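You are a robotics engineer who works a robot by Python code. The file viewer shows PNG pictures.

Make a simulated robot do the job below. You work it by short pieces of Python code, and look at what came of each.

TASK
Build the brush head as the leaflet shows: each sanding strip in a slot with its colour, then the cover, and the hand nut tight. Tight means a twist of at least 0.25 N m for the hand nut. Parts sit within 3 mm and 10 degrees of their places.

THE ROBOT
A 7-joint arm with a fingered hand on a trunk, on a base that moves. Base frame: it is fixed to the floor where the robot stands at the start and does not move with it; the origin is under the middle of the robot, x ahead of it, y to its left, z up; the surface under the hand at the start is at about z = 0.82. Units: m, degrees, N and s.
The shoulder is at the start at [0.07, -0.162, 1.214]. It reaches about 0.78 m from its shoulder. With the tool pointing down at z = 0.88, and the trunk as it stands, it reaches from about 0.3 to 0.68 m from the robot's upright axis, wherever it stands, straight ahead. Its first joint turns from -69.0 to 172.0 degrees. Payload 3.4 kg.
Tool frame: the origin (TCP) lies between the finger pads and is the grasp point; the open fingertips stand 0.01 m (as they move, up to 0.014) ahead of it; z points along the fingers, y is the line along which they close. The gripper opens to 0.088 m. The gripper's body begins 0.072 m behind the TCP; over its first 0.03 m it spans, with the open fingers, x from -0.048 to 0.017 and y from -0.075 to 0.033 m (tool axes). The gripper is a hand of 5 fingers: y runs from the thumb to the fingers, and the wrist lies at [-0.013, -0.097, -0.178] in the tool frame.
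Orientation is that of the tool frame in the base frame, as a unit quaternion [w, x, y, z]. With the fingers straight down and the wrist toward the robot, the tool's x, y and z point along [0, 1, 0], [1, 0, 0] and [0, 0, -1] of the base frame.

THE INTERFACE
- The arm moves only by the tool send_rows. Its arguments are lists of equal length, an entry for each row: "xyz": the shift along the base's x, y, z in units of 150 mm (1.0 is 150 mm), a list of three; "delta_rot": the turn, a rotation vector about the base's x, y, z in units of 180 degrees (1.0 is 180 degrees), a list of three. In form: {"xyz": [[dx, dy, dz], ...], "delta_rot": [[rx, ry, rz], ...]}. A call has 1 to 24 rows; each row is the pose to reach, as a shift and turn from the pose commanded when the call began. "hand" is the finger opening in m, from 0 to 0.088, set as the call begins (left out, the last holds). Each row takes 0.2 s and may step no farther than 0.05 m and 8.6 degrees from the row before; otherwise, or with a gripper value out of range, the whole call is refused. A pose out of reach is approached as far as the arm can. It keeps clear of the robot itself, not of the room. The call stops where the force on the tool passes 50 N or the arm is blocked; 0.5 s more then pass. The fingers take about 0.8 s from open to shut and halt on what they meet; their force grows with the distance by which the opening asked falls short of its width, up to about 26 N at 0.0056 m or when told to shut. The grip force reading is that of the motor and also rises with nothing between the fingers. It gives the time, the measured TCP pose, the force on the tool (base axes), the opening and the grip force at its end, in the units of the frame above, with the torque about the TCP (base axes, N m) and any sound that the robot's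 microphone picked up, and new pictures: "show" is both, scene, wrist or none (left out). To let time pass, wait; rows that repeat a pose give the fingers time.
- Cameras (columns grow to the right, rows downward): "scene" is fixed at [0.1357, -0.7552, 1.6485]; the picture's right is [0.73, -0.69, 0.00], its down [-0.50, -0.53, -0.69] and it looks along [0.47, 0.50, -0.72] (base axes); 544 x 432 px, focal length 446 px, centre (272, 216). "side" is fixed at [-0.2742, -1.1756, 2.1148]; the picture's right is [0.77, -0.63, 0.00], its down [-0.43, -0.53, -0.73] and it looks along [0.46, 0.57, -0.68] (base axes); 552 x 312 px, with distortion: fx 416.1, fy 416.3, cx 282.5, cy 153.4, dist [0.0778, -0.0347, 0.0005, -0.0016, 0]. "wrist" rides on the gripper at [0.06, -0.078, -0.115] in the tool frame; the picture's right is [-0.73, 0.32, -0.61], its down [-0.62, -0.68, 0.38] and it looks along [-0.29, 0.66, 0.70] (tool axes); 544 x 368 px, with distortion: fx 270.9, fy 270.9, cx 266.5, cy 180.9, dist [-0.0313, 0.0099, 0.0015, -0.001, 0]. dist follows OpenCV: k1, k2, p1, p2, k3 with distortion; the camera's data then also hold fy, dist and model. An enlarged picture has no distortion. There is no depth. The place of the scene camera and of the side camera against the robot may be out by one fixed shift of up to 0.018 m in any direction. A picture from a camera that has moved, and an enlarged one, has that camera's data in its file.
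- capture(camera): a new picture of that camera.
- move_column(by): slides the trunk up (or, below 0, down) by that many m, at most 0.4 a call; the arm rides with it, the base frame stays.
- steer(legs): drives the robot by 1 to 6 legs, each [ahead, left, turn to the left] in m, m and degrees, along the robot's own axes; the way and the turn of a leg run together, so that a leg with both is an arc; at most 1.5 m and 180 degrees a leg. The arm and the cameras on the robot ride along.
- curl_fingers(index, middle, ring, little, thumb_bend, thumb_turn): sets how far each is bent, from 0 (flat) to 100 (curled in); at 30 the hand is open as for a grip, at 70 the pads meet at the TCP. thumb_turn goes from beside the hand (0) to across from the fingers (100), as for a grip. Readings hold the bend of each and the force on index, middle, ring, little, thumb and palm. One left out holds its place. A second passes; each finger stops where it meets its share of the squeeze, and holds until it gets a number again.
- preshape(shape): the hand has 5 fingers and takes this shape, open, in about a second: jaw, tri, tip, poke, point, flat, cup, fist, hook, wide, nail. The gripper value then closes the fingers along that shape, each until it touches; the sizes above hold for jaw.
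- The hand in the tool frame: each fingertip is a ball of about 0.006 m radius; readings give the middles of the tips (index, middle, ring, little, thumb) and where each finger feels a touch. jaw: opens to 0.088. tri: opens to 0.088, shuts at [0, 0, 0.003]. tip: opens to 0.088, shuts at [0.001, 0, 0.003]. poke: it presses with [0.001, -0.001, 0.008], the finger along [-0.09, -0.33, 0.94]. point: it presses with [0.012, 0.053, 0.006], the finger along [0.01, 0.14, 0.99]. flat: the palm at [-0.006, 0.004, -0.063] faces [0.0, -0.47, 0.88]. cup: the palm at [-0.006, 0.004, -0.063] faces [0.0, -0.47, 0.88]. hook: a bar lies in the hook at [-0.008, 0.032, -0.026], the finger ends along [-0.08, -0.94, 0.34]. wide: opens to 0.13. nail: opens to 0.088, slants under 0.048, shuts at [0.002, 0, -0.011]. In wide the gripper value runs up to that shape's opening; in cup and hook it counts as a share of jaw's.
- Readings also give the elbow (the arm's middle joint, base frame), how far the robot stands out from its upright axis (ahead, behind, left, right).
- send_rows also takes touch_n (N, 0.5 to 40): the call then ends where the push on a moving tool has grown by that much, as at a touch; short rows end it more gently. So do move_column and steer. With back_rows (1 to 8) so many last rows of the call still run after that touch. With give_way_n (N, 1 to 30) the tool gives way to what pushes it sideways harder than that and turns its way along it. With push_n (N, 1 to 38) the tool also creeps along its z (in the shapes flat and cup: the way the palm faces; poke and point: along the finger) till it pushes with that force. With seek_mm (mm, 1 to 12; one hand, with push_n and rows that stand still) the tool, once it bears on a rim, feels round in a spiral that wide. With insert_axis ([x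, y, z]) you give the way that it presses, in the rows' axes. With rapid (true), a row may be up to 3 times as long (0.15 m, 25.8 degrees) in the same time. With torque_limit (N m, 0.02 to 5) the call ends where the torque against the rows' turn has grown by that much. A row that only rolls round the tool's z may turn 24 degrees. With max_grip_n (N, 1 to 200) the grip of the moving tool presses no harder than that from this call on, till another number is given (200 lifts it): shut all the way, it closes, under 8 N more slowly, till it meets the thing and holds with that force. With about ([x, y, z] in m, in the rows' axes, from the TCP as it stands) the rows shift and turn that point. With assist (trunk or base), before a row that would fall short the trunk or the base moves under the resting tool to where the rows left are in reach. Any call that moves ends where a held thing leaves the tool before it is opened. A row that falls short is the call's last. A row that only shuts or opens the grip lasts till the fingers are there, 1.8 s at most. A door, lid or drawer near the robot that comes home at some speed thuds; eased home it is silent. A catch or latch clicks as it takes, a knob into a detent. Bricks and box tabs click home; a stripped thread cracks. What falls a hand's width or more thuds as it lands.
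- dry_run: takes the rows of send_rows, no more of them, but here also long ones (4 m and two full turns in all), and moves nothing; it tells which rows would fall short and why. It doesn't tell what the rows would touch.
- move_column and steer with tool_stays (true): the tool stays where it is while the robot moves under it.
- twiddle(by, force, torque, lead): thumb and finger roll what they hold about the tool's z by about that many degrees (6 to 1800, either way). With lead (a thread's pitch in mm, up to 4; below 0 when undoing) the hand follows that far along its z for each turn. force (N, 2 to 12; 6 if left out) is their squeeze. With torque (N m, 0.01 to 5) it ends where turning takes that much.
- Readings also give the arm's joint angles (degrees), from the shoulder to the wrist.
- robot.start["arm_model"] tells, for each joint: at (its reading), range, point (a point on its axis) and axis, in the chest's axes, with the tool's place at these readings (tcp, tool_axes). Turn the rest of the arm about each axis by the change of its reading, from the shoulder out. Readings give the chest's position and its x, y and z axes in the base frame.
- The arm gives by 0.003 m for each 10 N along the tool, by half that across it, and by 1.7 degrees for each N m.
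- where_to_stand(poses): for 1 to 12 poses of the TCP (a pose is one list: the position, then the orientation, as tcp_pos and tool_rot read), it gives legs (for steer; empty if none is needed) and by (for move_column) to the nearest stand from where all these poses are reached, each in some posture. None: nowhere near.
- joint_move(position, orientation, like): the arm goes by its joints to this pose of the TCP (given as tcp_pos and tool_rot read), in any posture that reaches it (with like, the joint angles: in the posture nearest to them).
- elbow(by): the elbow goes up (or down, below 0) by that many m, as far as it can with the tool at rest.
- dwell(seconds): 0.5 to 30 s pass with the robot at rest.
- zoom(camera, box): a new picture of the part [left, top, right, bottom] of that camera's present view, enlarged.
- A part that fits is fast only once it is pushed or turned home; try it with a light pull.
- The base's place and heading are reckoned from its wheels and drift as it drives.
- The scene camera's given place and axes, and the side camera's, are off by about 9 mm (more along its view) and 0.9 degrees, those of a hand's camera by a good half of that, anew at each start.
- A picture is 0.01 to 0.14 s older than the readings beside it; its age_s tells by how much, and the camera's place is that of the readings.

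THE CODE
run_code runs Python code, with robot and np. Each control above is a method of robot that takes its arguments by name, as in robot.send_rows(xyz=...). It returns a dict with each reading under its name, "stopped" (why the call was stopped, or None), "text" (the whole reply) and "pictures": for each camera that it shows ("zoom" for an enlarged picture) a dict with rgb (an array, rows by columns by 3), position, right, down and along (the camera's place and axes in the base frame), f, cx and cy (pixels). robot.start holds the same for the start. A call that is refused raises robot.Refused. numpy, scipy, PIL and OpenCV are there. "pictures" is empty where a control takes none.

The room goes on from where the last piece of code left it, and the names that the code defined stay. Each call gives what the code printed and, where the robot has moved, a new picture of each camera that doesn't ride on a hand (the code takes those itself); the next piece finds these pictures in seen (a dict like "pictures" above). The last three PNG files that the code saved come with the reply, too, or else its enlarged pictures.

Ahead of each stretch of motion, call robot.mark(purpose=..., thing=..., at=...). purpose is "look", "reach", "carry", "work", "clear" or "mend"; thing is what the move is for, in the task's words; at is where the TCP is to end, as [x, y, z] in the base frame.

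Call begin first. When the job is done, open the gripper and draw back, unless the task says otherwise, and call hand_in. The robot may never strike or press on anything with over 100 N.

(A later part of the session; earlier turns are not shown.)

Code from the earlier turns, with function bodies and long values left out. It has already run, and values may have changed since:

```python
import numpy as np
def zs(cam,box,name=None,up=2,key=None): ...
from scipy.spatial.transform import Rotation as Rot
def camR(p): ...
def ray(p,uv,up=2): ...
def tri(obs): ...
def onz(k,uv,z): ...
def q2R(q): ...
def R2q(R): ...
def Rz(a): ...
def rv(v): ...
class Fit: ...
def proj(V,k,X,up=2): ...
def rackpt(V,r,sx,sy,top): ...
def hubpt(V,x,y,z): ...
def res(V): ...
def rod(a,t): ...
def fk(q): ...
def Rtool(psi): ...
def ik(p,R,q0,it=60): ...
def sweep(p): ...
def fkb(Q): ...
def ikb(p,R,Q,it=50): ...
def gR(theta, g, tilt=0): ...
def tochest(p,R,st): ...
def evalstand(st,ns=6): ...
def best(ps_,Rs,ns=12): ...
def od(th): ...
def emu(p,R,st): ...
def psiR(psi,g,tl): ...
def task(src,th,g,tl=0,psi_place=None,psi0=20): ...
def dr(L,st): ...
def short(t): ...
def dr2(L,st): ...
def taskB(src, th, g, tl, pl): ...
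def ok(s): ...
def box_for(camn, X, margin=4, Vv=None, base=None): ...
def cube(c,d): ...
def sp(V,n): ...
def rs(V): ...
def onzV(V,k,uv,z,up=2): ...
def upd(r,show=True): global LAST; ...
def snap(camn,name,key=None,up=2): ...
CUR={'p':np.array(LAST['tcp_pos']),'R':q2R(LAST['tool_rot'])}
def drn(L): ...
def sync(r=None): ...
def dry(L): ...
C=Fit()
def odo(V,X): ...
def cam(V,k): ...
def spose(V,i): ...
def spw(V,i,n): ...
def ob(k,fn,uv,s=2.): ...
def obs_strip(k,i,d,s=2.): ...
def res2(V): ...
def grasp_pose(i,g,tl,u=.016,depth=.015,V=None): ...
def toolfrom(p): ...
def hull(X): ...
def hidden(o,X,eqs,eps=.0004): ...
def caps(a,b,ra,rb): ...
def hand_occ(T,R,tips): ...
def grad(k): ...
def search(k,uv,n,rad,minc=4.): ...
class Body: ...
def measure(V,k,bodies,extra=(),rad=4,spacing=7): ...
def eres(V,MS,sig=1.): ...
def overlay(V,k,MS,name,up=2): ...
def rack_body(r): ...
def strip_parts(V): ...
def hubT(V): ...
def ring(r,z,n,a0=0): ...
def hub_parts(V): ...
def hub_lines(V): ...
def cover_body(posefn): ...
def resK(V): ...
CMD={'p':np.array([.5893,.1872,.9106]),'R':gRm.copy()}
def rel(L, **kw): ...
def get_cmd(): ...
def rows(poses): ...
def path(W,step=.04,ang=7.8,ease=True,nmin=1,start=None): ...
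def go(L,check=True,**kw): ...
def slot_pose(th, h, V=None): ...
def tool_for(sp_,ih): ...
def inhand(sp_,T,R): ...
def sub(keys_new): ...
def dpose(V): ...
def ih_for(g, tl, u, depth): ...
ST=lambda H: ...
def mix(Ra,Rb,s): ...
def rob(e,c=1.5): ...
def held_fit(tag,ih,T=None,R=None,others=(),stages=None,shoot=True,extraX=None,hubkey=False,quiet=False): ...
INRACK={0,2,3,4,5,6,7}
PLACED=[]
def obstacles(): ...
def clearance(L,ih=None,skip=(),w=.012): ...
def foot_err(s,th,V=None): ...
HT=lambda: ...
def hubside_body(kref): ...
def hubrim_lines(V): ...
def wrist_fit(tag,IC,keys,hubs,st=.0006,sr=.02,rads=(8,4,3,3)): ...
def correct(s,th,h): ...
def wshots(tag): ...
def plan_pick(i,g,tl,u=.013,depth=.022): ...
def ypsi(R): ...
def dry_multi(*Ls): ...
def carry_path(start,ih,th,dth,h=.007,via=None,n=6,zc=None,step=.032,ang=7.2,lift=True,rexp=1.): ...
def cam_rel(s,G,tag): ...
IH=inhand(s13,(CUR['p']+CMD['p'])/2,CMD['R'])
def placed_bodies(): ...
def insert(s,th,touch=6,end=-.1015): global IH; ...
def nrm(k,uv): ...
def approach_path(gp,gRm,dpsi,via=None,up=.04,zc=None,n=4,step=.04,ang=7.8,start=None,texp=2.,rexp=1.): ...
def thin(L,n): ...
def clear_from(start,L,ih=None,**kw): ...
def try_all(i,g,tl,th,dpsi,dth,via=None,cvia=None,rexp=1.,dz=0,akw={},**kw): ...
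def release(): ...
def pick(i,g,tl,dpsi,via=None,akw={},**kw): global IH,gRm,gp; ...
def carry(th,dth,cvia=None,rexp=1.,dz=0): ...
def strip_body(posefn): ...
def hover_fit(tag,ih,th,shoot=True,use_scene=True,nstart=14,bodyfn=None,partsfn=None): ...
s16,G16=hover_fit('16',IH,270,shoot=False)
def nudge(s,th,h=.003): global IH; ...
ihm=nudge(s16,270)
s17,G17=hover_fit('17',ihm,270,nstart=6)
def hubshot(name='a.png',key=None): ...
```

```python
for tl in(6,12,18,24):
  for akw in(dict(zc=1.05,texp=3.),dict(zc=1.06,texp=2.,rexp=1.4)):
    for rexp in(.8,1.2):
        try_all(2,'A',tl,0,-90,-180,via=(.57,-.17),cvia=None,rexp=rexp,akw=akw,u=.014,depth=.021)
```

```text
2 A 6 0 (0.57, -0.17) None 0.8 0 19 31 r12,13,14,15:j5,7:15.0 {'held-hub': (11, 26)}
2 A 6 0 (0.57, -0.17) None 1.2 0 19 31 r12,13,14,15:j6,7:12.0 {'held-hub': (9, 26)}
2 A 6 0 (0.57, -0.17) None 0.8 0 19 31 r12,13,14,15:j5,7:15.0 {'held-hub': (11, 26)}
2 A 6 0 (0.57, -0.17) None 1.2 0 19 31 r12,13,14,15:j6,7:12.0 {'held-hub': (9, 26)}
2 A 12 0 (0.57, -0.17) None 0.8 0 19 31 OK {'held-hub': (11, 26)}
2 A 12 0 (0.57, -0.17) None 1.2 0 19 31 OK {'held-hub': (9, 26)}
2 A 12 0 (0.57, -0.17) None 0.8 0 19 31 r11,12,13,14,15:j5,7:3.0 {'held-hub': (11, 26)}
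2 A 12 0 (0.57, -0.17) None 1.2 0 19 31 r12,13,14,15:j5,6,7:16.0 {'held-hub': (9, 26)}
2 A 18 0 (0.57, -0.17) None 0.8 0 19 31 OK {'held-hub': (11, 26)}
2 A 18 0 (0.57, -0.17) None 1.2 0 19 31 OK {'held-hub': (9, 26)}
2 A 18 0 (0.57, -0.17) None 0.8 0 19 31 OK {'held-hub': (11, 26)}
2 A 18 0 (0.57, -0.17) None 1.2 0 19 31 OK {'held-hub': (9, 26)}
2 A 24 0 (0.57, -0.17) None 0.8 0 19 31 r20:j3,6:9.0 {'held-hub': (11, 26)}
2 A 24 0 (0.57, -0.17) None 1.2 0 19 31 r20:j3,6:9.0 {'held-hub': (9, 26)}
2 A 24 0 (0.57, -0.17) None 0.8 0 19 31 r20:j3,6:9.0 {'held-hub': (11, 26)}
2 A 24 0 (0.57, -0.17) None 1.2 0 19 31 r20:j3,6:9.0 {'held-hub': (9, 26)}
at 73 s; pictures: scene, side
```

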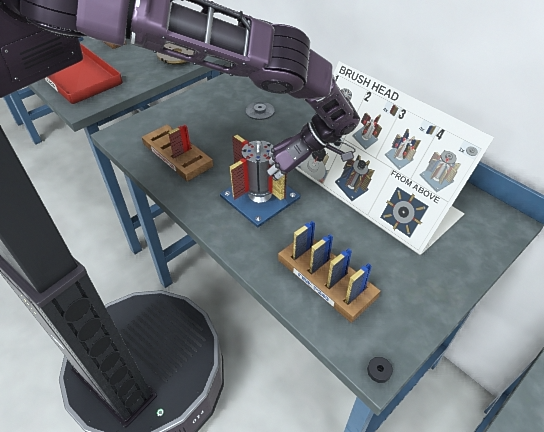

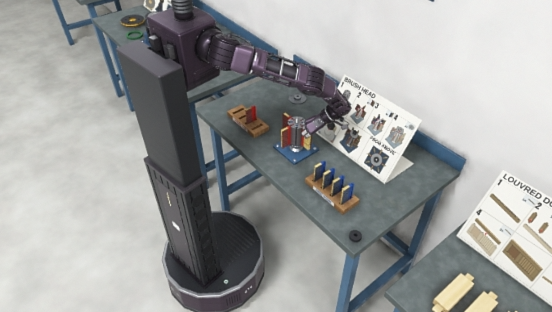

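```python
(gp,gRm),ih=plan_pick(2,'A',15,u=.014,depth=.021);La=approach_path(gp,gRm,-90,(.57,-.17),zc=1.05,texp=3.)
c=clear_from(La[2],La[3:-3],w=.032);print(c);assert min([v[0] for v in c.values()]+[99])>8
r=release()
pick(2,'A',15,-90,via=(.57,-.17),akw=dict(zc=1.05,texp=3.),u=.014,depth=.021)
def try_carry(th,dth,cvia=None,rexp=1.,dz=0):
    zc=tool_for(slot_pose(th,.023+dz),IH)[0][2]
    Lc,(hp,hR)=carry_path((CMD['p'].copy(),CMD['R'].copy()),IH,th,dth,via=cvia,rexp=rexp,zc=zc,h=.008);ep,eR=tool_for(slot_pose(th,-.1),IH)
    d=dry(thin(Lc,21)+[(hp-[0,0,.05],hR),(ep,eR),(ep+[0,0,.06],eR)]);c=clear_from(Lc[2],Lc[3:-1],IH,skip=('rackR','rackB'))
    print(cvia,rexp,len(Lc),d,{k:v for k,v in c.items() if v[0]<15})
for cvia in(None,(.68,.1),(.66,0)):
    for rexp in(.8,1,1.3): try_carry(0,-180,cvia,rexp)
```

```text
{'hand-st2': (16, 12)}
t 75.5 stop None tcp [0.6595, -0.1935, 0.9515] q [-0.216, 0.689, -0.657, -0.214] F [-0.7, -0.2, 0.2] T [0.0, 0.01, -0.01] w 0.0313 g 0.0 ff [0.0, 0.0, 0.1, 0.1, 0.0, 0.1] J [63.9, 40.5, -123.9, 46.9, -33.4, 80.1, -23.0]
approach 19 {'hand-st2': (4, 18), 'hand-pl270': (6, 0), 'hand-hub': (9, 0)}
t 79.7 stop None tcp [0.5934, 0.1333, 0.9081] q [0.136, -0.003, 0.991, -0.001] F [0.2, 0.1, -0.5] T [0.0, 0.03, 0.01] w 0.0313 g 0.0 ff [0.0, 0.0, 0.0, 0.0, 0.1, 0.0] J [58.5, 16.0, -124.7, 91.1, 0.4, -29.2, 50.2]
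off [ 0.0005 -0.0003  0.0035]
t 81.5 stop None tcp [0.5935, 0.1333, 0.9082] q [0.136, -0.003, 0.991, -0.001] F [0.1, 0.4, 0.2] T [0.0, 0.02, 0.01] w 0.0066 g 12.4 ff [6.2, 5.6, 0.0, 0.0, 11.7, 0.2] J [58.5, 16.0, -124.7, 91.2, 0.3, -29.2, 50.2]
[[0.0073, 0.0086, 0.0039], [-0.008, 0.0093, 0.0025], [-0.0213, -0.0066, -0.0505], [-0.0304, -0.0077, -0.0539], [0.0002, -0.0099, 0.0014]]
None 0.8 31 OK {'held-hub': (11, 26)}
None 1 31 OK {'held-hub': (11, 26)}
None 1.3 31 OK {'held-hub': (10, 26)}
(0.68, 0.1) 0.8 31 OK {'held-hub': (11, 26)}
(0.68, 0.1) 1 31 OK {'held-hub': (11, 26)}
(0.68, 0.1) 1.3 31 OK {'held-hub': (10, 26)}
(0.66, 0) 0.8 31 OK {'held-hub': (11, 26)}
(0.66, 0) 1 31 OK {'held-hub': (11, 26)}
(0.66, 0) 1.3 31 OK {'held-hub': (10, 26)}
at 81 s; pictures: scene, side
```

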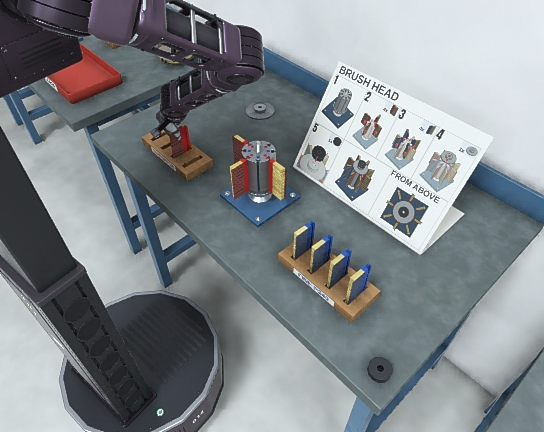

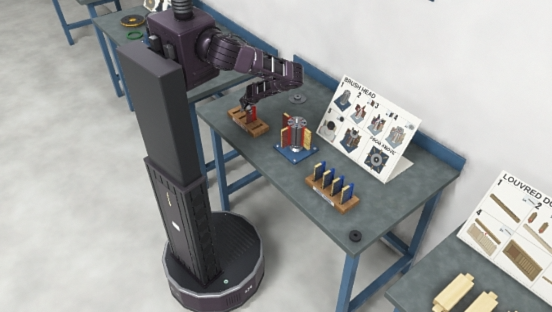

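```python
def regrip_ih():
    global IH
    s=(CMD['p']+CMD['R']@IH[0],CMD['R']@IH[1]);IH=inhand(s,(CUR['p']+CMD['p'])/2,CMD['R'])
regrip_ih()
r=carry(0,-180,cvia=(.68,.04),rexp=1.,dz=.004);print('off',CUR['p']-CMD['p'])
if not r['stopped']: s18,G18=hover_fit('18',IH,0)
```

```text
carry 31 OK {'held-hub': (12, 26)} {'hand-hub': (5, 0)}
t 85.2 stop None tcp [0.6601, 0.0433, 1.0797] q [0.104, 0.622, 0.771, -0.086] F [0.2, -0.1, -0.3] T [-0.03, -0.03, -0.01] w 0.0063 g 11.9 ff [5.6, 5.8, 0.0, 0.1, 11.3, 0.1] J [91.9, 8.8, -134.8, 117.9, 38.7, -80.9, 119.7]
t 88.6 stop None tcp [0.7297, -0.1294, 1.0662] q [0.001, 0.991, 0.01, -0.136] F [-0.3, 0.4, -0.3] T [-0.02, -0.01, 0.0] w 0.0045 g 12.1 ff [5.4, 6.0, 0.0, 0.0, 11.5, 0.0] J [89.2, 18.0, -139.9, 75.1, 97.7, -80.9, 146.2]
off [ 0.0001 -0.001   0.0021]
scores [140, 140, 140, 140, 140, 140, 140, 140, 140, 125, 115, 115, 109, 35] hub inl 0.97 shift [ 2.2476  0.8934 -0.8538] rot(tool) [ 0.1502  1.842  -0.5667] ew [ 0.0026 -0.0004 -0.0001 -0.0005 -0.0027  0.001 ] inl 0.96
foot (radial,tang,up) mm [ 4.05 -0.25  8.52] rot (about u,v,w) deg [ 0.34 -1.21  1.08]
at 89 s; pictures: scene, side, a.png, b.png
```

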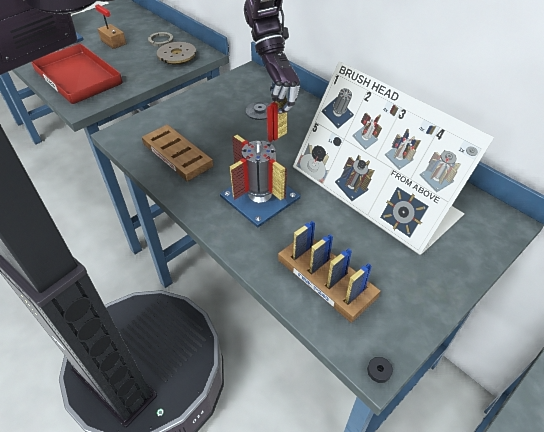

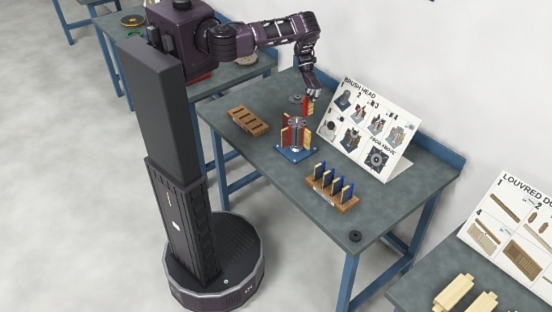

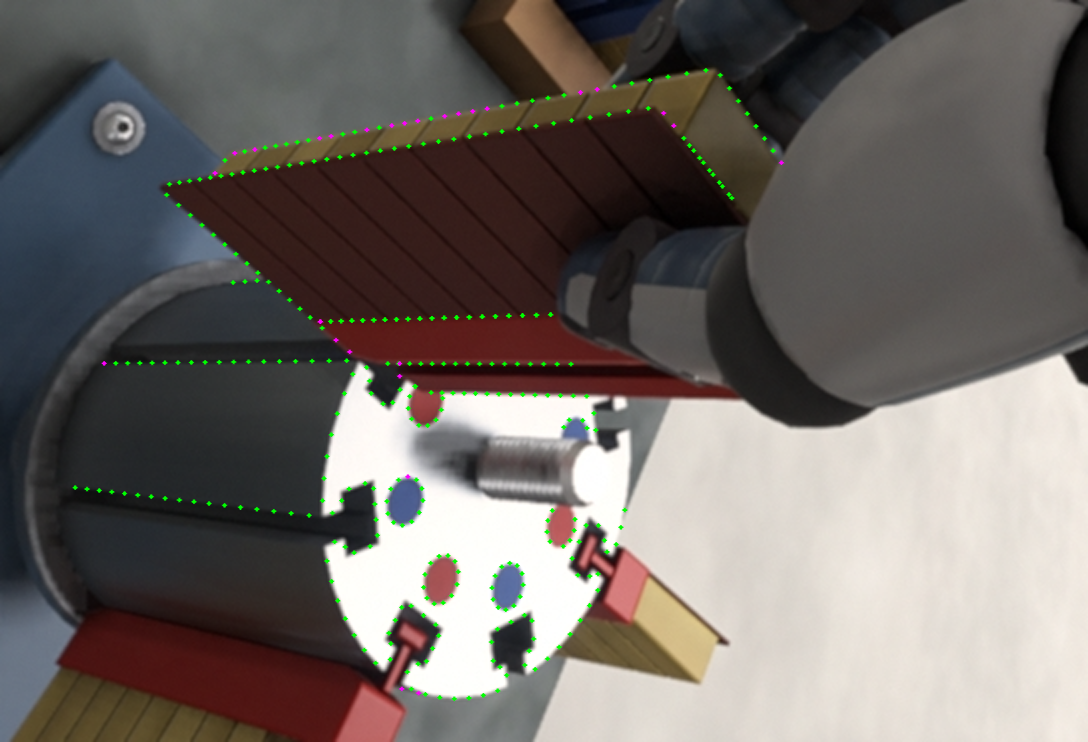

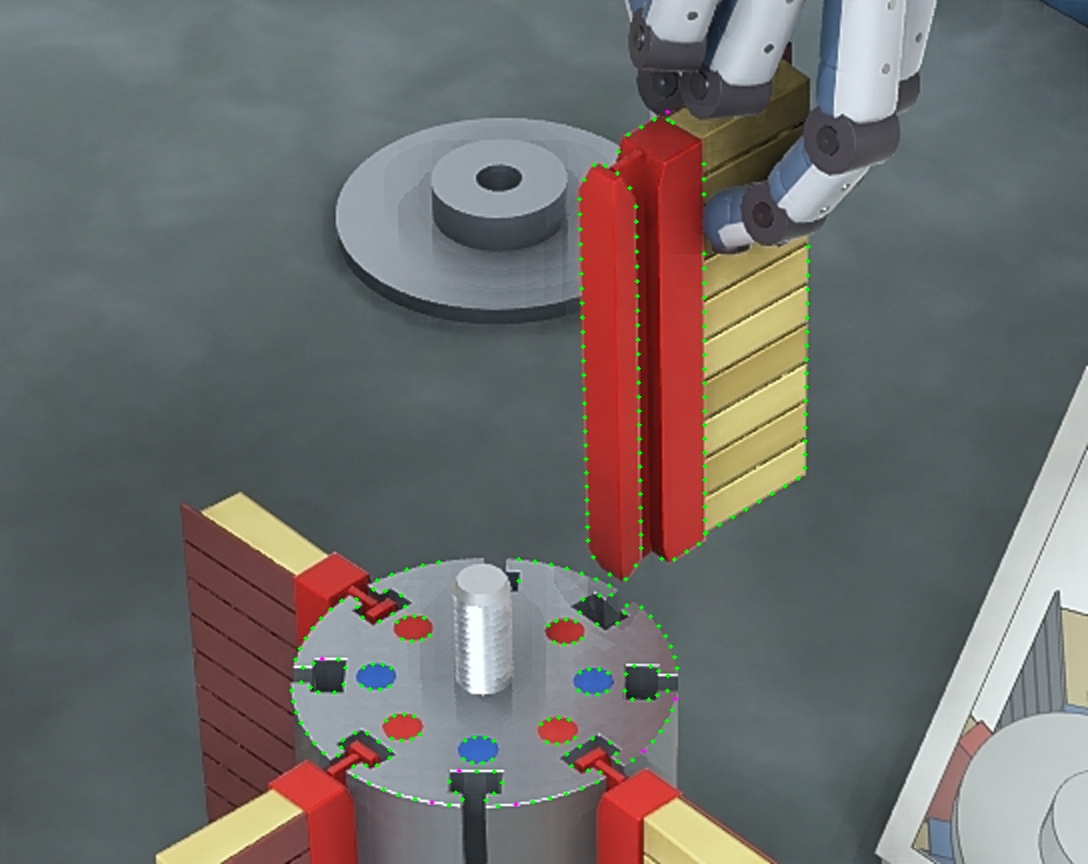

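```python
def insert(s,th,touch=6,end=-.1015):
    global IH
    e,_=foot_err(s,th);(ep,eR),IH=correct(s,th,end);z0=ep[2]-end
    hs=[h for h in(.0055,.003,0,-.005,-.015,-.03,-.045,-.06,-.075,-.088,-.096,end) if h<e[2]-.001]
    L=[(np.r_[ep[:2],z0+h],eR) for h in hs]
    robot.mark(purpose='work',thing=('red' if th%90==0 else 'blue')+' sanding strip',at=ep.tolist())
    r=go(L,touch_n=touch);print('depth by command',round((CMD['p'][2]-z0)*1000,1));return r
r=insert(s18,0)
hubshot();p=snap('wrist','b.png')
```

```text
foot (radial,tang,up) mm [ 4.05 -0.25  8.52] rot (about u,v,w) deg [ 0.34 -1.21  1.08]
t 93.6 stop None tcp [0.7262, -0.1259, 0.9569] q [0.002, 0.989, 0.0, -0.146] F [1.4, -0.9, 2.4] T [0.01, 0.01, 0.05] w 0.0049 g 12.4 ff [5.8, 8.0, 0.0, 0.1, 12.0, 0.1] J [69.2, 9.4, -139.0, 46.0, 97.3, -76.8, 136.4]
depth by command -101.5
at 94 s; pictures: scene, side, a.png, b.png
```

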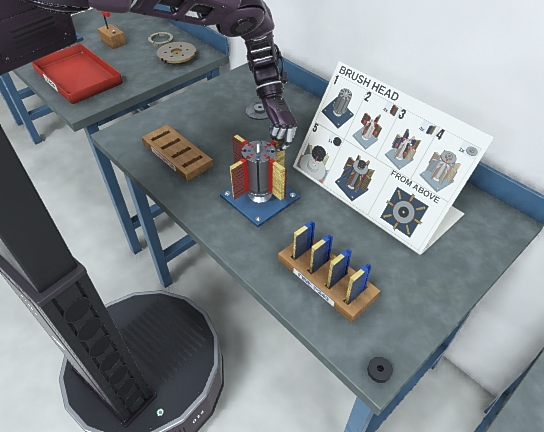

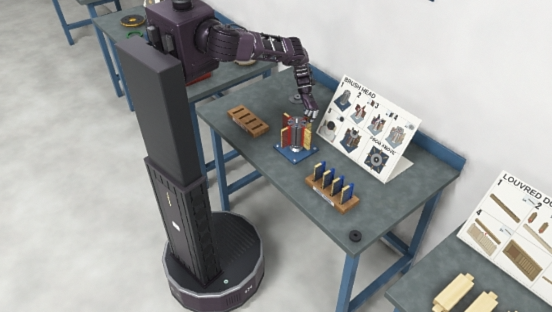

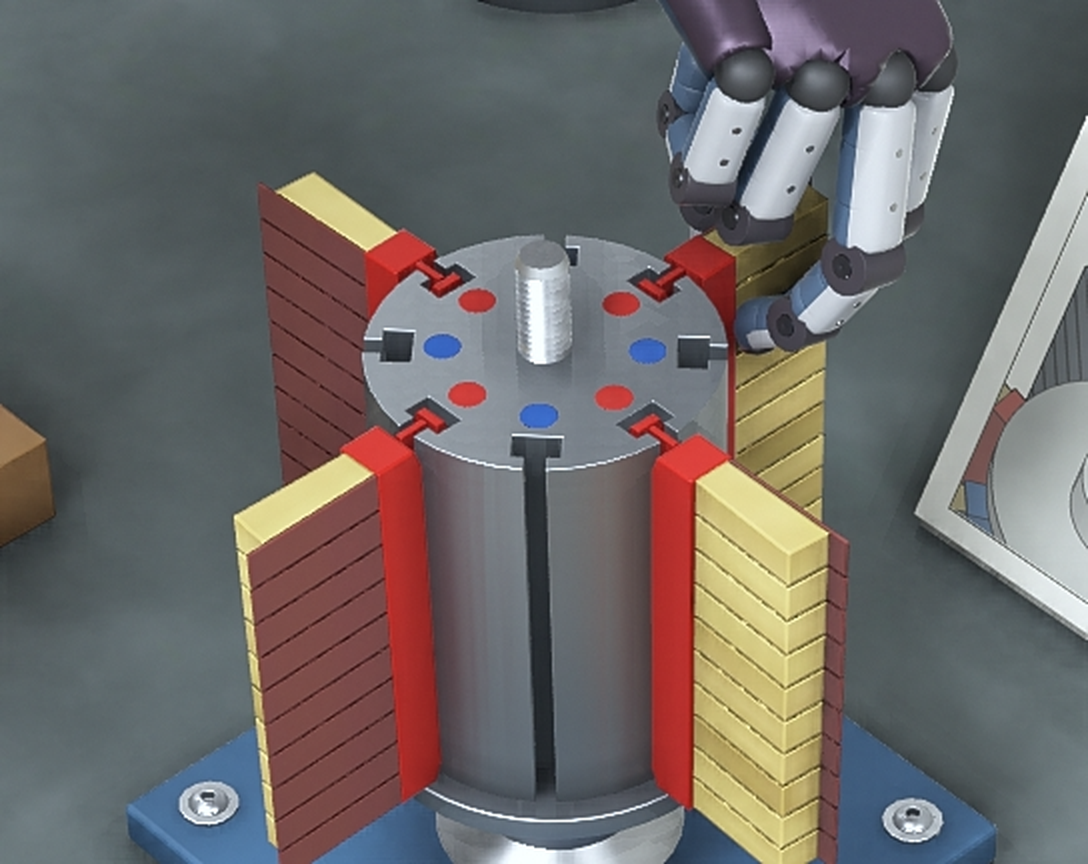

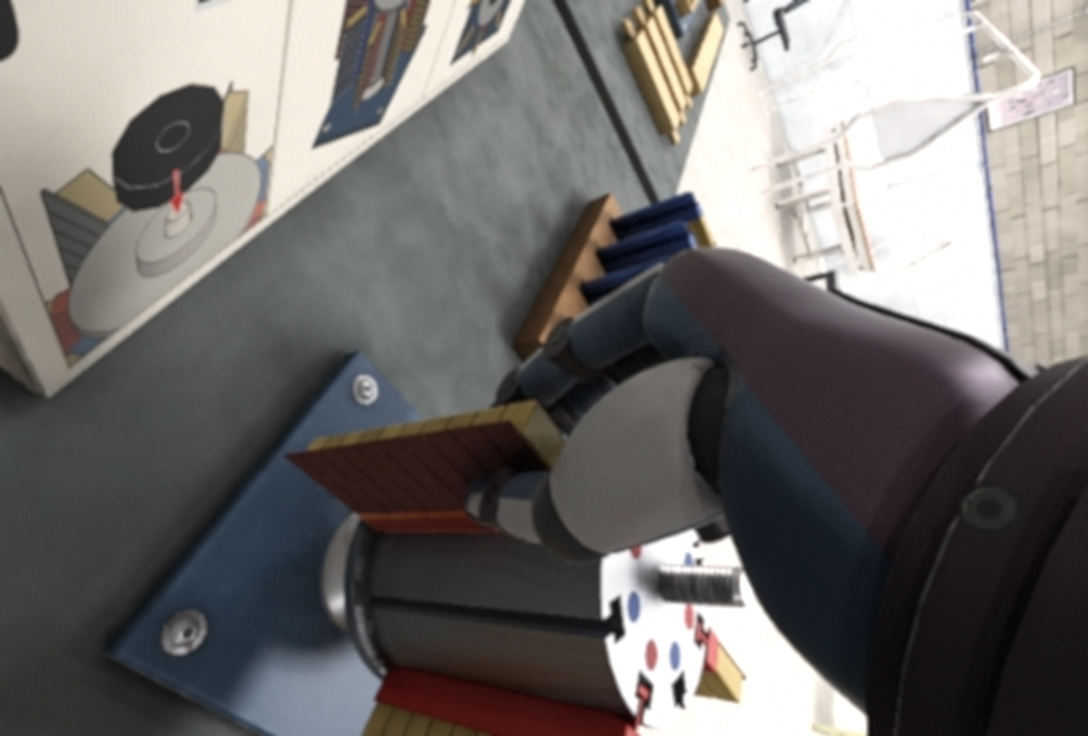

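```python
PLACED.append(0)
for i in(7,6):
  for tl in(-8,5):
    for th,dth,cv in((315,135,None),(45,225,(.80,-.2))):
        try_all(i,'B',tl,th,0,dth,via=(.74,-.3),cvia=cv,akw=dict(zc=1.02,texp=1.),u=.013,depth=.022)
```

```text
7 B -8 315 (0.74, -0.3) None 1.0 0 17 25 OK {'held-hub': (11, 20)}
7 B -8 45 (0.74, -0.3) (0.8, -0.2) 1.0 0 17 37 r18,19,20,21,22,23:j3,6:153.0 {'held-hub': (9, 32)}
7 B 5 315 (0.74, -0.3) None 1.0 0 17 25 OK {'held-hub': (11, 20)}
7 B 5 45 (0.74, -0.3) (0.8, -0.2) 1.0 0 17 37 r18,19,20,21,22,23:j3,6:156.0 {'held-hub': (9, 32)}
6 B -8 315 (0.74, -0.3) None 1.0 0 16 25 OK {'held-hub': (11, 20)}
6 B -8 45 (0.74, -0.3) (0.8, -0.2) 1.0 0 16 37 r17,18,19,20,21,22,23:j3:17.0 {'held-hub': (9, 32)}
6 B 5 315 (0.74, -0.3) None 1.0 0 16 25 OK {'held-hub': (11, 20)}
6 B 5 45 (0.74, -0.3) (0.8, -0.2) 1.0 0 16 37 r18,19,20,21,22,23:j3,6:156.0 {'held-hub': (9, 32)}
at 94 s; pictures: scene, side
```

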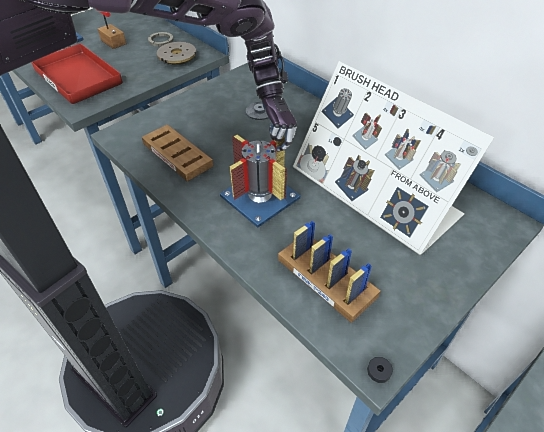

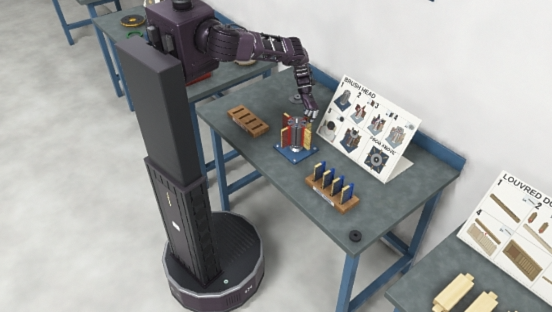

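```python
def precheck(i,g,tl,dpsi,via,akw,**kw):
    (gp,gRm),ih=plan_pick(i,g,tl,**kw);La=approach_path(gp,gRm,dpsi,via,**akw)
    c=clear_from(La[2],La[3:-3],w=.032);print('pre',c,dry(La));assert min([v[0] for v in c.values()]+[99])>8
kw=dict(u=.013,depth=.022);akw=dict(zc=1.02,texp=1.)
precheck(7,'B',0,0,(.74,-.3),akw,**kw)
r=release()
pick(7,'B',0,0,via=(.74,-.3),akw=akw,**kw);regrip_ih()
r=carry(315,135,dz=.004);print('off',CUR['p']-CMD['p'])
if not r['stopped']: s19,G19=hover_fit('19',IH,315)
```

```text
pre {'hand-st6': (16, 10), 'hand-st7': (16, 10)} OK
t 95.8 stop None tcp [0.7258, -0.1284, 0.9529] q [0.002, 0.989, 0.0, -0.146] F [-0.6, -0.3, 0.1] T [0.0, -0.01, 0.0] w 0.0308 g 0.0 ff [0.0, 0.0, 0.0, 0.0, 0.0, 0.0] J [68.3, 8.9, -138.8, 44.2, 97.4, -76.7, 135.7]
approach 17 {'hand-st6': (3, 16), 'hand-st7': (-2, 16), 'hand-pl0': (8, 0), 'hand-hub': (8, 0)}
t 99.6 stop None tcp [0.6006, -0.4965, 0.9042] q [0.0, 1.0, 0.003, -0.004] F [-0.9, -0.2, -0.2] T [0.03, -0.06, 0.02] w 0.0308 g 0.1 ff [0.0, 0.0, 0.0, 0.0, 0.1, 0.0] J [46.7, 60.0, -121.3, 60.7, 47.1, -41.4, 148.4]
off [0.0004 0.0002 0.0006]
t 101.6 stop None tcp [0.6004, -0.4969, 0.9044] q [0.001, 1.0, 0.003, -0.004] F [-0.7, -0.7, -0.1] T [-0.06, 0.0, -0.01] w 0.0082 g 11.8 ff [5.5, 5.0, 0.1, 0.1, 10.1, 0.0] J [46.7, 60.0, -121.3, 60.7, 47.0, -41.5, 148.5]
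[[0.0079, 0.0086, 0.0033], [-0.0077, 0.0095, 0.0036], [-0.0219, -0.0056, -0.0508], [-0.0288, -0.0073, -0.0563], [0.0005, -0.0098, 0.0014]]
carry 25 OK {'held-hub': (13, 20)} {'hand-pl270': (4, 0), 'hand-pl0': (4, 0), 'hand-hub': (14, 0)}
t 105.5 stop None tcp [0.6432, -0.3685, 1.0754] q [0.004, 0.882, 0.471, -0.004] F [-0.6, 0.6, -0.1] T [-0.03, -0.02, 0.01] w 0.0082 g 11.9 ff [5.1, 5.0, 0.0, 0.1, 10.1, 0.0] J [64.0, 89.1, -111.1, 116.1, 15.9, -52.9, 109.9]
t 108.6 stop None tcp [0.7102, -0.1728, 1.0631] q [0.004, 0.374, 0.927, 0.001] F [-0.2, 0.8, 0.1] T [0.02, -0.03, 0.01] w 0.0082 g 12.0 ff [5.2, 5.0, 0.0, 0.0, 10.1, 0.0] J [84.2, 66.0, -129.6, 104.3, 48.0, -12.0, 30.5]
off [0.0001 0.0023 0.0014]
scores [197, 197, 197, 179, 178, 63, 62, 60, 60, 54, 52, 51, 45, 42] hub inl 0.98 shift [ 3.526  -3.0992  0.1322] rot(tool) [ 0.8789 -0.4638 -0.3644] ew [ 0.0019  0.0004  0.0006  0.001  -0.001   0.0001] inl 0.92
foot (radial,tang,up) mm [4.31 0.72 9.04] rot (about u,v,w) deg [-0.6  -0.85  0.84]
at 109 s; pictures: scene, side, a.png, b.png
```

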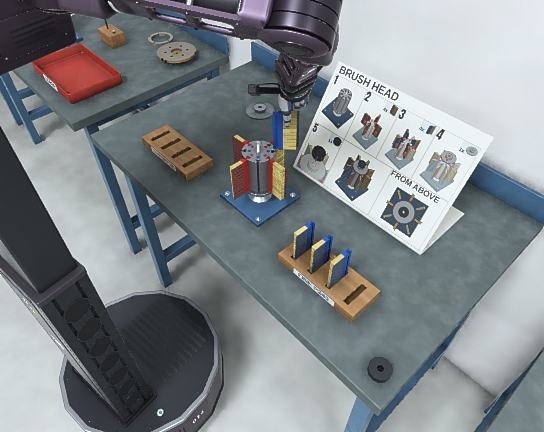

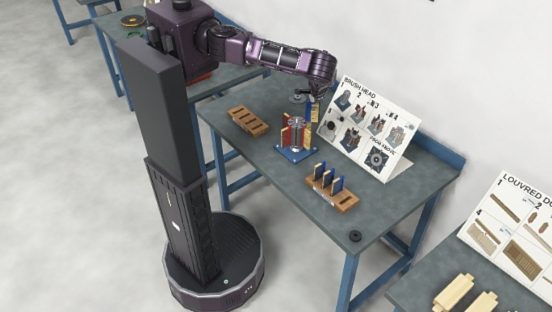

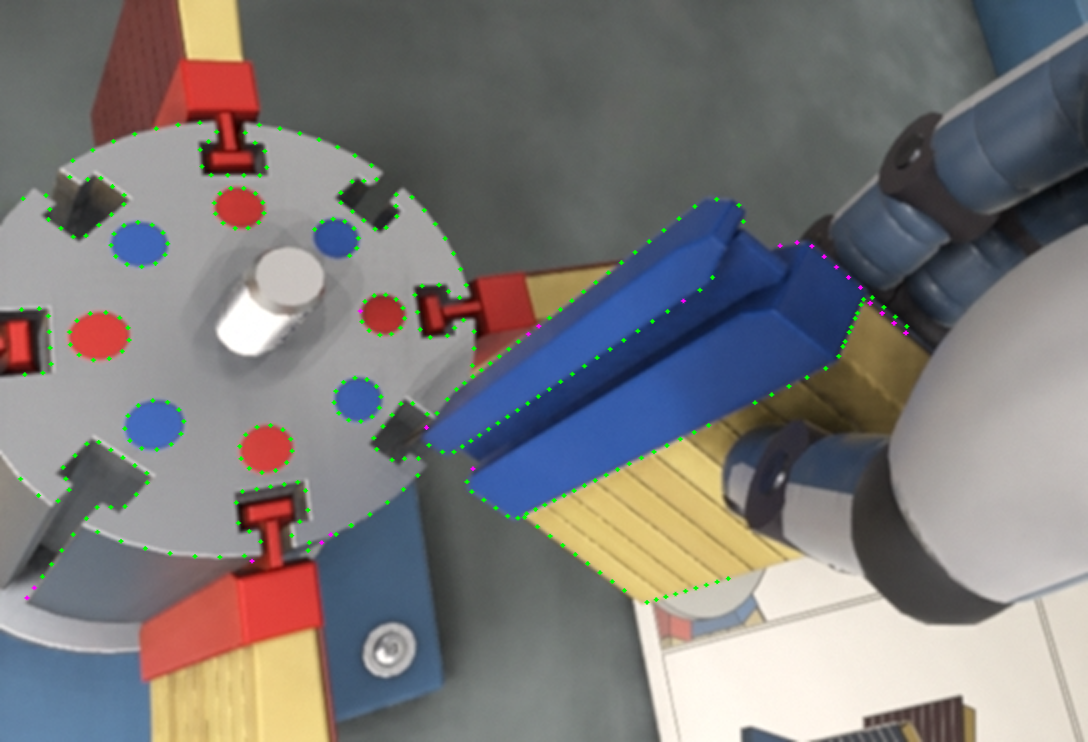

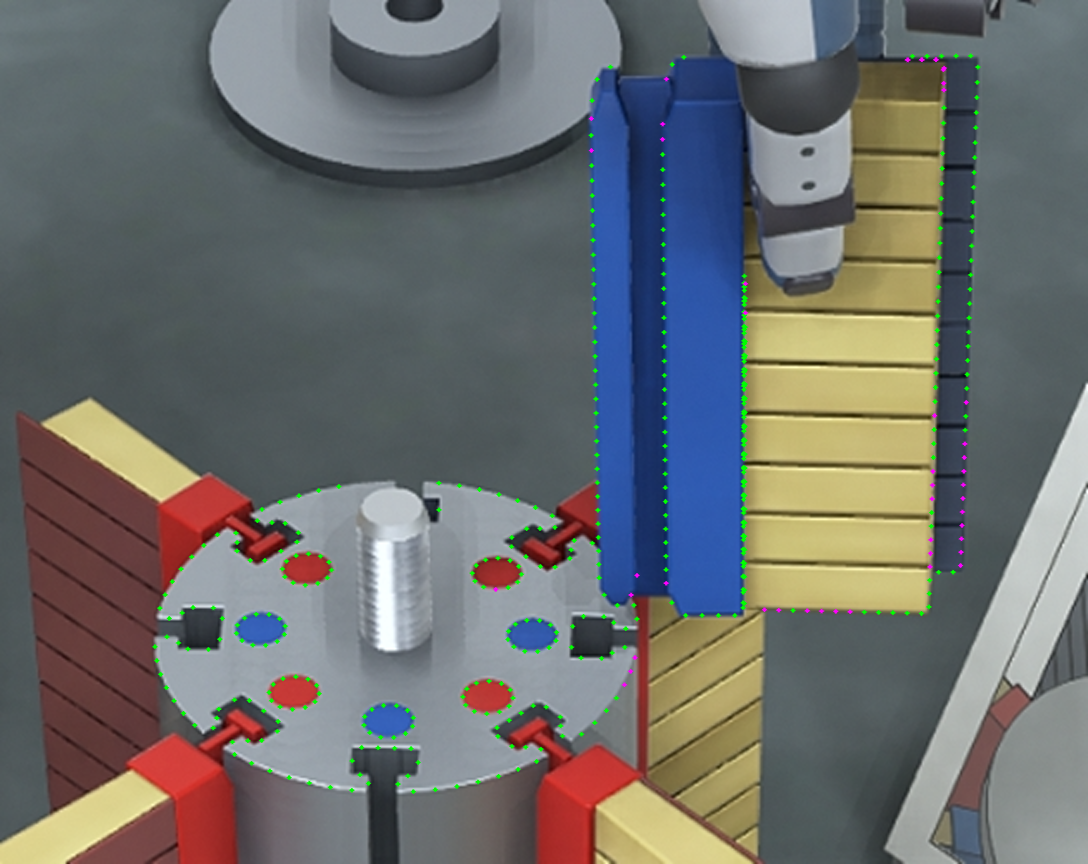

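```python
r=insert(s19,315)
hubshot();p=snap('wrist','b.png')
```

```text
foot (radial,tang,up) mm [4.31 0.72 9.04] rot (about u,v,w) deg [-0.6  -0.85  0.84]
t 114.1 stop stopped in row 12: the force on the tool changed by as much as was asked; the commanded pose now lies on the row's line, as far along as the tool got tcp [0.7061, -0.1732, 0.9546] q [-0.001, 0.382, 0.924, 0.008] F [-2.0, 2.6, -0.8] T [-0.01, 0.01, 0.0] w 0.0081 g 12.0 ff [5.4, 4.7, 0.0, 0.1, 9.9, 0.0] J [54.3, 57.0, -109.5, 83.7, 34.8, -3.1, 36.6]

cmd [ 0.7063 -0.1744  0.9554]
depth by command -96.8
at 114 s; pictures: scene, side, a.png, b.png
```

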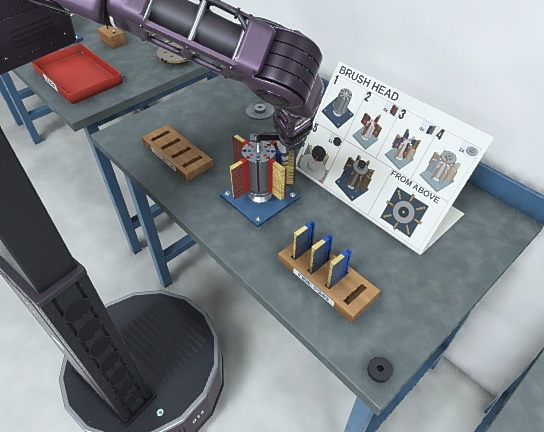

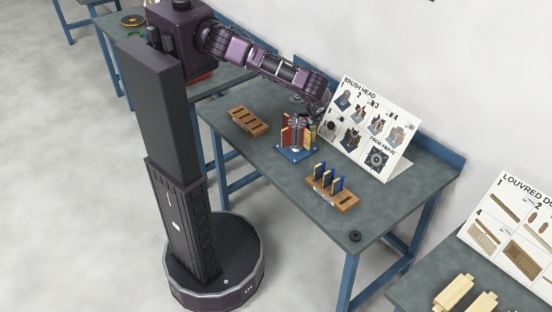

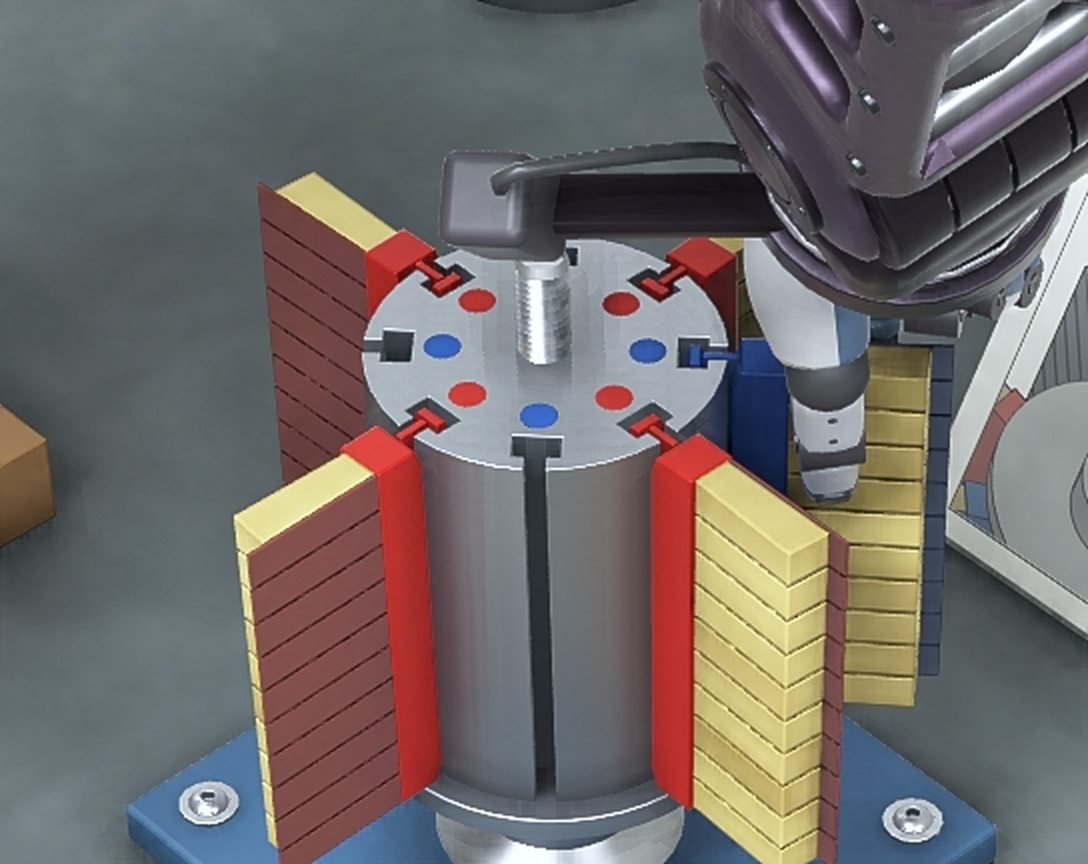

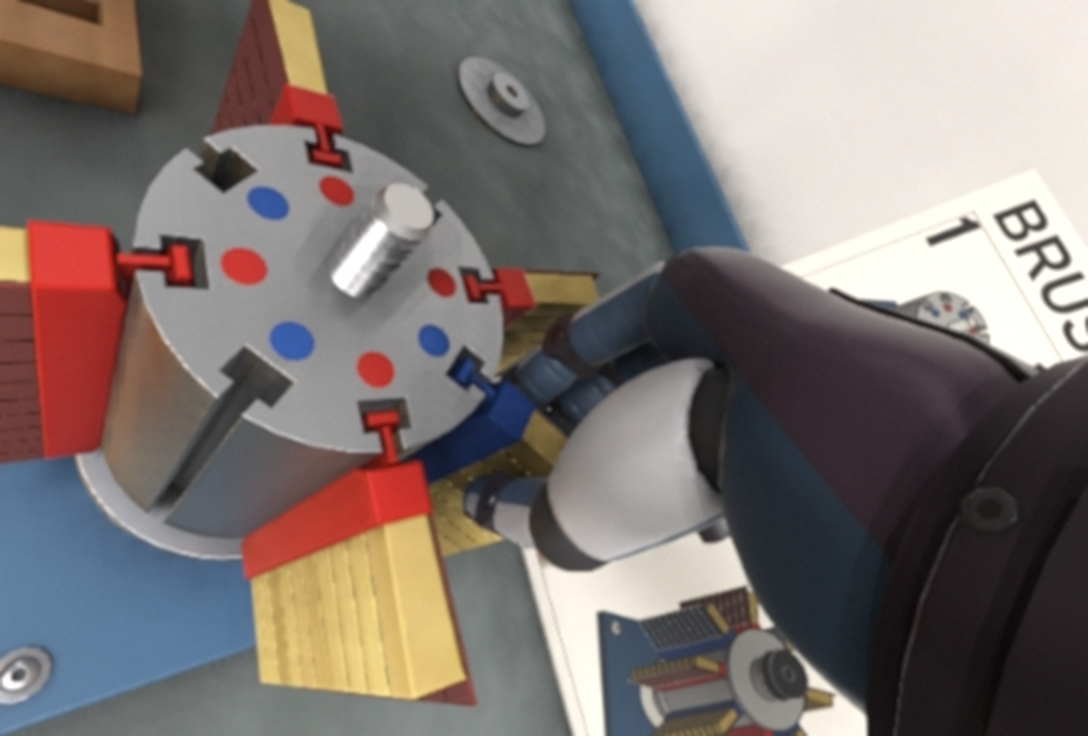

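```python
PLACED.append(315)
akw=dict(zc=1.02,texp=1.)
for i in(6,5):
  for tl in(5,20):
    try_all(i,'A',tl,135,45,-45,akw=akw,cvia=(.54,-.15),**kw)
    try_all(i,'A',tl,225,45,45,akw=akw,**kw)
    try_all(i,'A',tl,45,45,-135,akw=akw,cvia=(.80,-.2),**kw)
try_all(6,'B',0,225,-135,45,akw=akw,**kw)
try_all(6,'B',0,45,-135,225,akw=akw,cvia=(.80,-.2),rexp=1.3,**kw)
try_all(6,'B',0,45,-135,225,akw=akw,cvia=(.80,-.2),rexp=.8,**kw)
```

```text
6 A 5 135 None (0.54, -0.15) 1.0 0 14 19 r6,7,8,9,10:thearmisstretched:1.0 {'held-pl180': (14, 14), 'held-hub': (14, 14)}
6 A 5 225 None None 1.0 0 14 16 r6,7,8,9,10:thearmisstretched:1.0 {'held-hub': (13, 11)}
6 A 5 45 None (0.8, -0.2) 1.0 0 14 25 r6,7,8,9,14,17,18,19,20,21,22,23:thearmisstretched:1.0 {'held-pl0': (12, 20), 'held-hub': (11, 20)}
6 A 20 135 None (0.54, -0.15) 1.0 0 14 19 r7,8:thearmisstretched:0.0 {'held-pl180': (14, 14), 'held-hub': (14, 14)}
6 A 20 225 None None 1.0 0 14 16 r7,8:thearmisstretched:0.0 {'held-hub': (13, 11)}
6 A 20 45 None (0.8, -0.2) 1.0 0 14 25 r7,8:thearmisstretched:0.0 {'held-pl0': (12, 20), 'held-hub': (11, 20)}
5 A 5 135 None (0.54, -0.15) 1.0 0 13 17 r8:thearmisstretched:0.0 {}
5 A 5 225 None None 1.0 0 13 14 r8:thearmisstretched:0.0 {}
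5 A 5 45 None (0.8, -0.2) 1.0 0 13 25 r8,16,17,18,19,20,21,22,23:thearmisstretched:0.0 {'held-pl0': (12, 20), 'held-hub': (11, 20)}
5 A 20 135 None (0.54, -0.15) 1.0 0 13 17 OK {}
5 A 20 225 None None 1.0 0 13 14 OK {}
5 A 20 45 None (0.8, -0.2) 1.0 0 13 25 OK {'held-pl0': (12, 20), 'held-hub': (11, 20)}
6 B 0 225 None None 1.0 0 23 16 r17,18,19,20:j3,6:2.0 {'held-hub': (13, 11)}
6 B 0 45 None (0.8, -0.2) 1.3 0 23 38 OK {'held-hub': (9, 33)}
6 B 0 45 None (0.8, -0.2) 0.8 0 23 37 OK {'held-pl0': (13, 32), 'held-hub': (10, 32)}
at 114 s; pictures: scene, side
```

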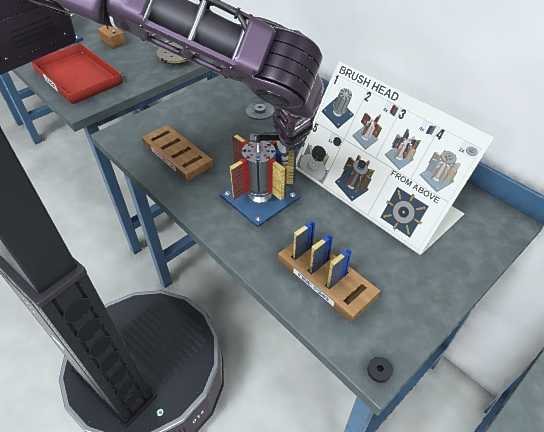

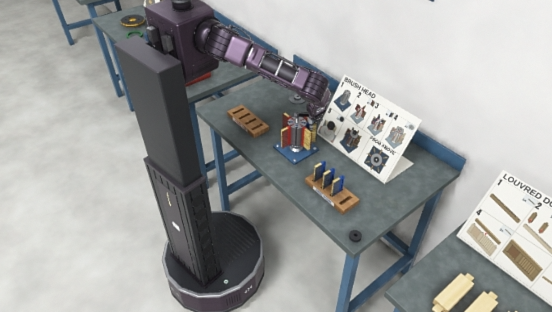

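```python
for tl in(28,35,42):
    try_all(6,'A',tl,225,45,45,akw=akw,u=.012,depth=.024)
    try_all(6,'A',tl,135,45,-45,akw=akw,cvia=(.54,-.15),u=.012,depth=.024)
for tl in(14,20,26):
    try_all(4,'A',tl,45,45,-135,akw=akw,cvia=(.80,-.2),**kw)
    try_all(5,'A',tl,45,45,-135,akw=akw,cvia=(.80,-.2),**kw)
```

```text
6 A 28 225 None None 1.0 0 15 16 r7,8:thearmisstretched:0.0 {'held-hub': (13, 11)}
6 A 28 135 None (0.54, -0.15) 1.0 0 15 19 r7,8,19,20:thearmisstretched:0.0 {'held-pl180': (14, 14), 'held-hub': (14, 14)}
6 A 35 225 None None 1.0 0 15 16 r7,8:thearmisstretched:0.0 {'held-hub': (13, 11)}
6 A 35 135 None (0.54, -0.15) 1.0 0 15 19 r7,8:thearmisstretched:0.0 {'held-pl180': (14, 14), 'held-hub': (14, 14)}
6 A 42 225 None None 1.0 0 15 16 r7,8:j6:1.0 {'held-hub': (13, 11)}
6 A 42 135 None (0.54, -0.15) 1.0 0 15 19 r7,8:j6:1.0 {'held-pl180': (14, 14), 'held-hub': (14, 14)}
4 A 14 45 None (0.8, -0.2) 1.0 0 13 25 OK {'held-pl0': (12, 20), 'held-hub': (11, 20)}
5 A 14 45 None (0.8, -0.2) 1.0 0 13 25 OK {'held-pl0': (12, 20), 'held-hub': (11, 20)}
4 A 20 45 None (0.8, -0.2) 1.0 0 13 25 OK {'held-pl0': (12, 20), 'held-hub': (11, 20)}
5 A 20 45 None (0.8, -0.2) 1.0 0 13 25 OK {'held-pl0': (12, 20), 'held-hub': (11, 20)}
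4 A 26 45 None (0.8, -0.2) 1.0 0 13 25 OK {'held-pl0': (12, 20), 'held-hub': (11, 20)}
5 A 26 45 None (0.8, -0.2) 1.0 0 14 25 r18,19,20,21,22,23:thearmwouldmeettherobot'sbody:7.0 {'held-pl0': (12, 20), 'held-hub': (11, 20)}
at 114 s; pictures: scene, side
```

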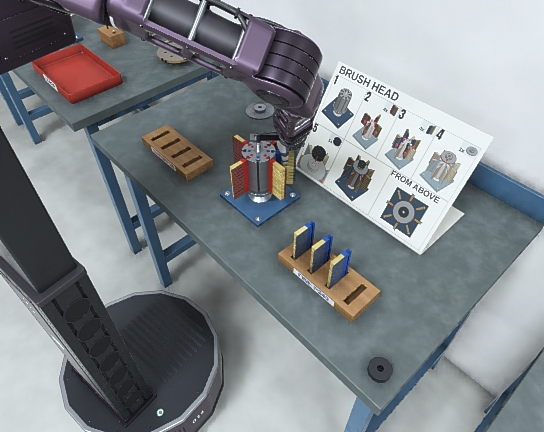

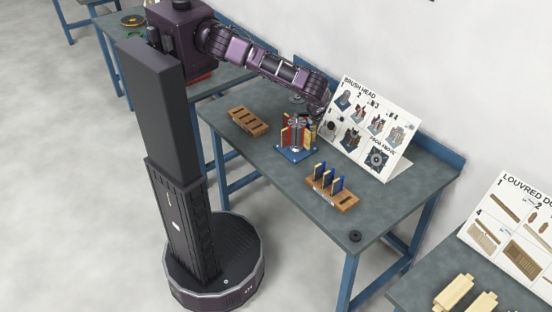

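```python
def release():
    robot.mark(purpose='clear',thing='sanding strip',at=(CMD['p']+[0,0,.05]).tolist())
    return go([(CMD['p'],CMD['R'])],hand=0.028,check=False)
def pick(i,g,tl,dpsi,via=None,akw={},**kw):
    global IH,gp,gRm
    (gp,gRm),IH=plan_pick(i,g,tl,**kw);La=approach_path(gp,gRm,dpsi,via,**akw)
    robot.mark(purpose='reach',thing=('red' if i<4 else 'blue')+' sanding strip',at=gp.tolist())
    r=go(La);print('off',CUR['p']-CMD['p'])
    assert not r['stopped'] and np.linalg.norm(CUR['p']-CMD['p'])<.005
    r=go([(CMD['p'],CMD['R'])],hand=0.0,max_grip_n=12,check=False);print(r['fingertips']);INRACK.discard(i)
    assert min(r['finger forces'][0],r['finger forces'][1])>1.5
    regrip_ih()
precheck(4,'A',18,45,None,akw,**kw)
r=release()
pick(4,'A',18,45,akw=akw,**kw)
r=carry(45,-135,cvia=(.80,-.2),dz=.004);print('off',CUR['p']-CMD['p'])
if not r['stopped']: s20,G20=hover_fit('20',IH,45)
```

```text
pre {'hand-st4': (15, 6), 'hand-st5': (16, 6)} OK
t 115.6 stop None tcp [0.7068, -0.1756, 0.9557] q [0.0, 0.383, 0.924, 0.007] F [-0.1, 0.4, 0.7] T [-0.03, 0.0, -0.01] w 0.0291 g 0.1 ff [0.0, 0.0, 0.1, 0.1, 0.0, 0.1] J [54.6, 57.3, -109.6, 84.1, 34.9, -3.4, 36.6]
t 118.8 stop None tcp [0.598, -0.3407, 0.9025] q [0.157, 0.0, 0.988, -0.002] F [-0.4, -0.7, -0.5] T [0.01, 0.0, 0.01] w 0.0291 g 0.1 ff [0.0, 0.1, 0.0, 0.1, 0.0, 0.1] J [41.9, 61.9, -122.4, 56.4, 24.9, 43.7, -3.0]
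off [-0.0007  0.0003 -0.0011]
t 120.5 stop None tcp [0.5979, -0.3406, 0.9026] q [0.157, 0.0, 0.988, -0.002] F [0.3, 1.5, 0.1] T [-0.02, -0.01, 0.0] w 0.0047 g 12.2 ff [6.1, 5.8, 0.0, 0.1, 11.4, 0.0] J [41.9, 61.9, -122.4, 56.6, 24.9, 43.6, -2.9]
[[0.007, 0.0076, 0.004], [-0.0077, 0.0068, 0.003], [-0.0208, -0.0058, -0.0503], [-0.0301, -0.0071, -0.0557], [0.0, -0.012, 0.002]]
carry 25 OK {'held-pl0': (13, 20), 'held-hub': (13, 20)} {'hand-pl90': (14, 0), 'hand-pl0': (5, 0), 'hand-hub': (2, 0)}
t 123.8 stop None tcp [0.7121, -0.2362, 1.0754] q [0.137, 0.452, 0.878, -0.071] F [0.2, 0.4, -0.5] T [-0.01, 0.01, -0.02] w 0.0048 g 11.6 ff [5.7, 6.1, 0.0, 0.0, 11.9, 0.0] J [85.9, 72.5, -132.5, 113.8, 6.8, -32.9, 64.0]
t 127.2 stop None tcp [0.7107, -0.0819, 1.0594] q [0.061, 0.91, 0.384, -0.145] F [0.0, 0.5, -0.2] T [0.0, -0.03, 0.0] w 0.0048 g 12.4 ff [6.1, 5.9, 0.0, 0.1, 11.8, 0.0] J [88.9, 15.8, -137.9, 95.4, 68.3, -81.0, 136.9]
off [ 0.0011  0.0002 -0.0014]
scores [133, 133, 133, 133, 133, 133, 133, 133, 133, 123, 90, 89, 56, 42] hub inl 0.9 shift [0.321  4.2874 1.2182] rot(tool) [ 1.282   1.1636 -0.6242] ew [ 0.0014  0.0005 -0.0002  0.0007 -0.0009  0.0012] inl 0.85
foot (radial,tang,up) mm [5.64 3.82 7.21] rot (about u,v,w) deg [ 1.43 -1.06  0.37]
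at 127 s; pictures: scene, side, a.png, b.png
```

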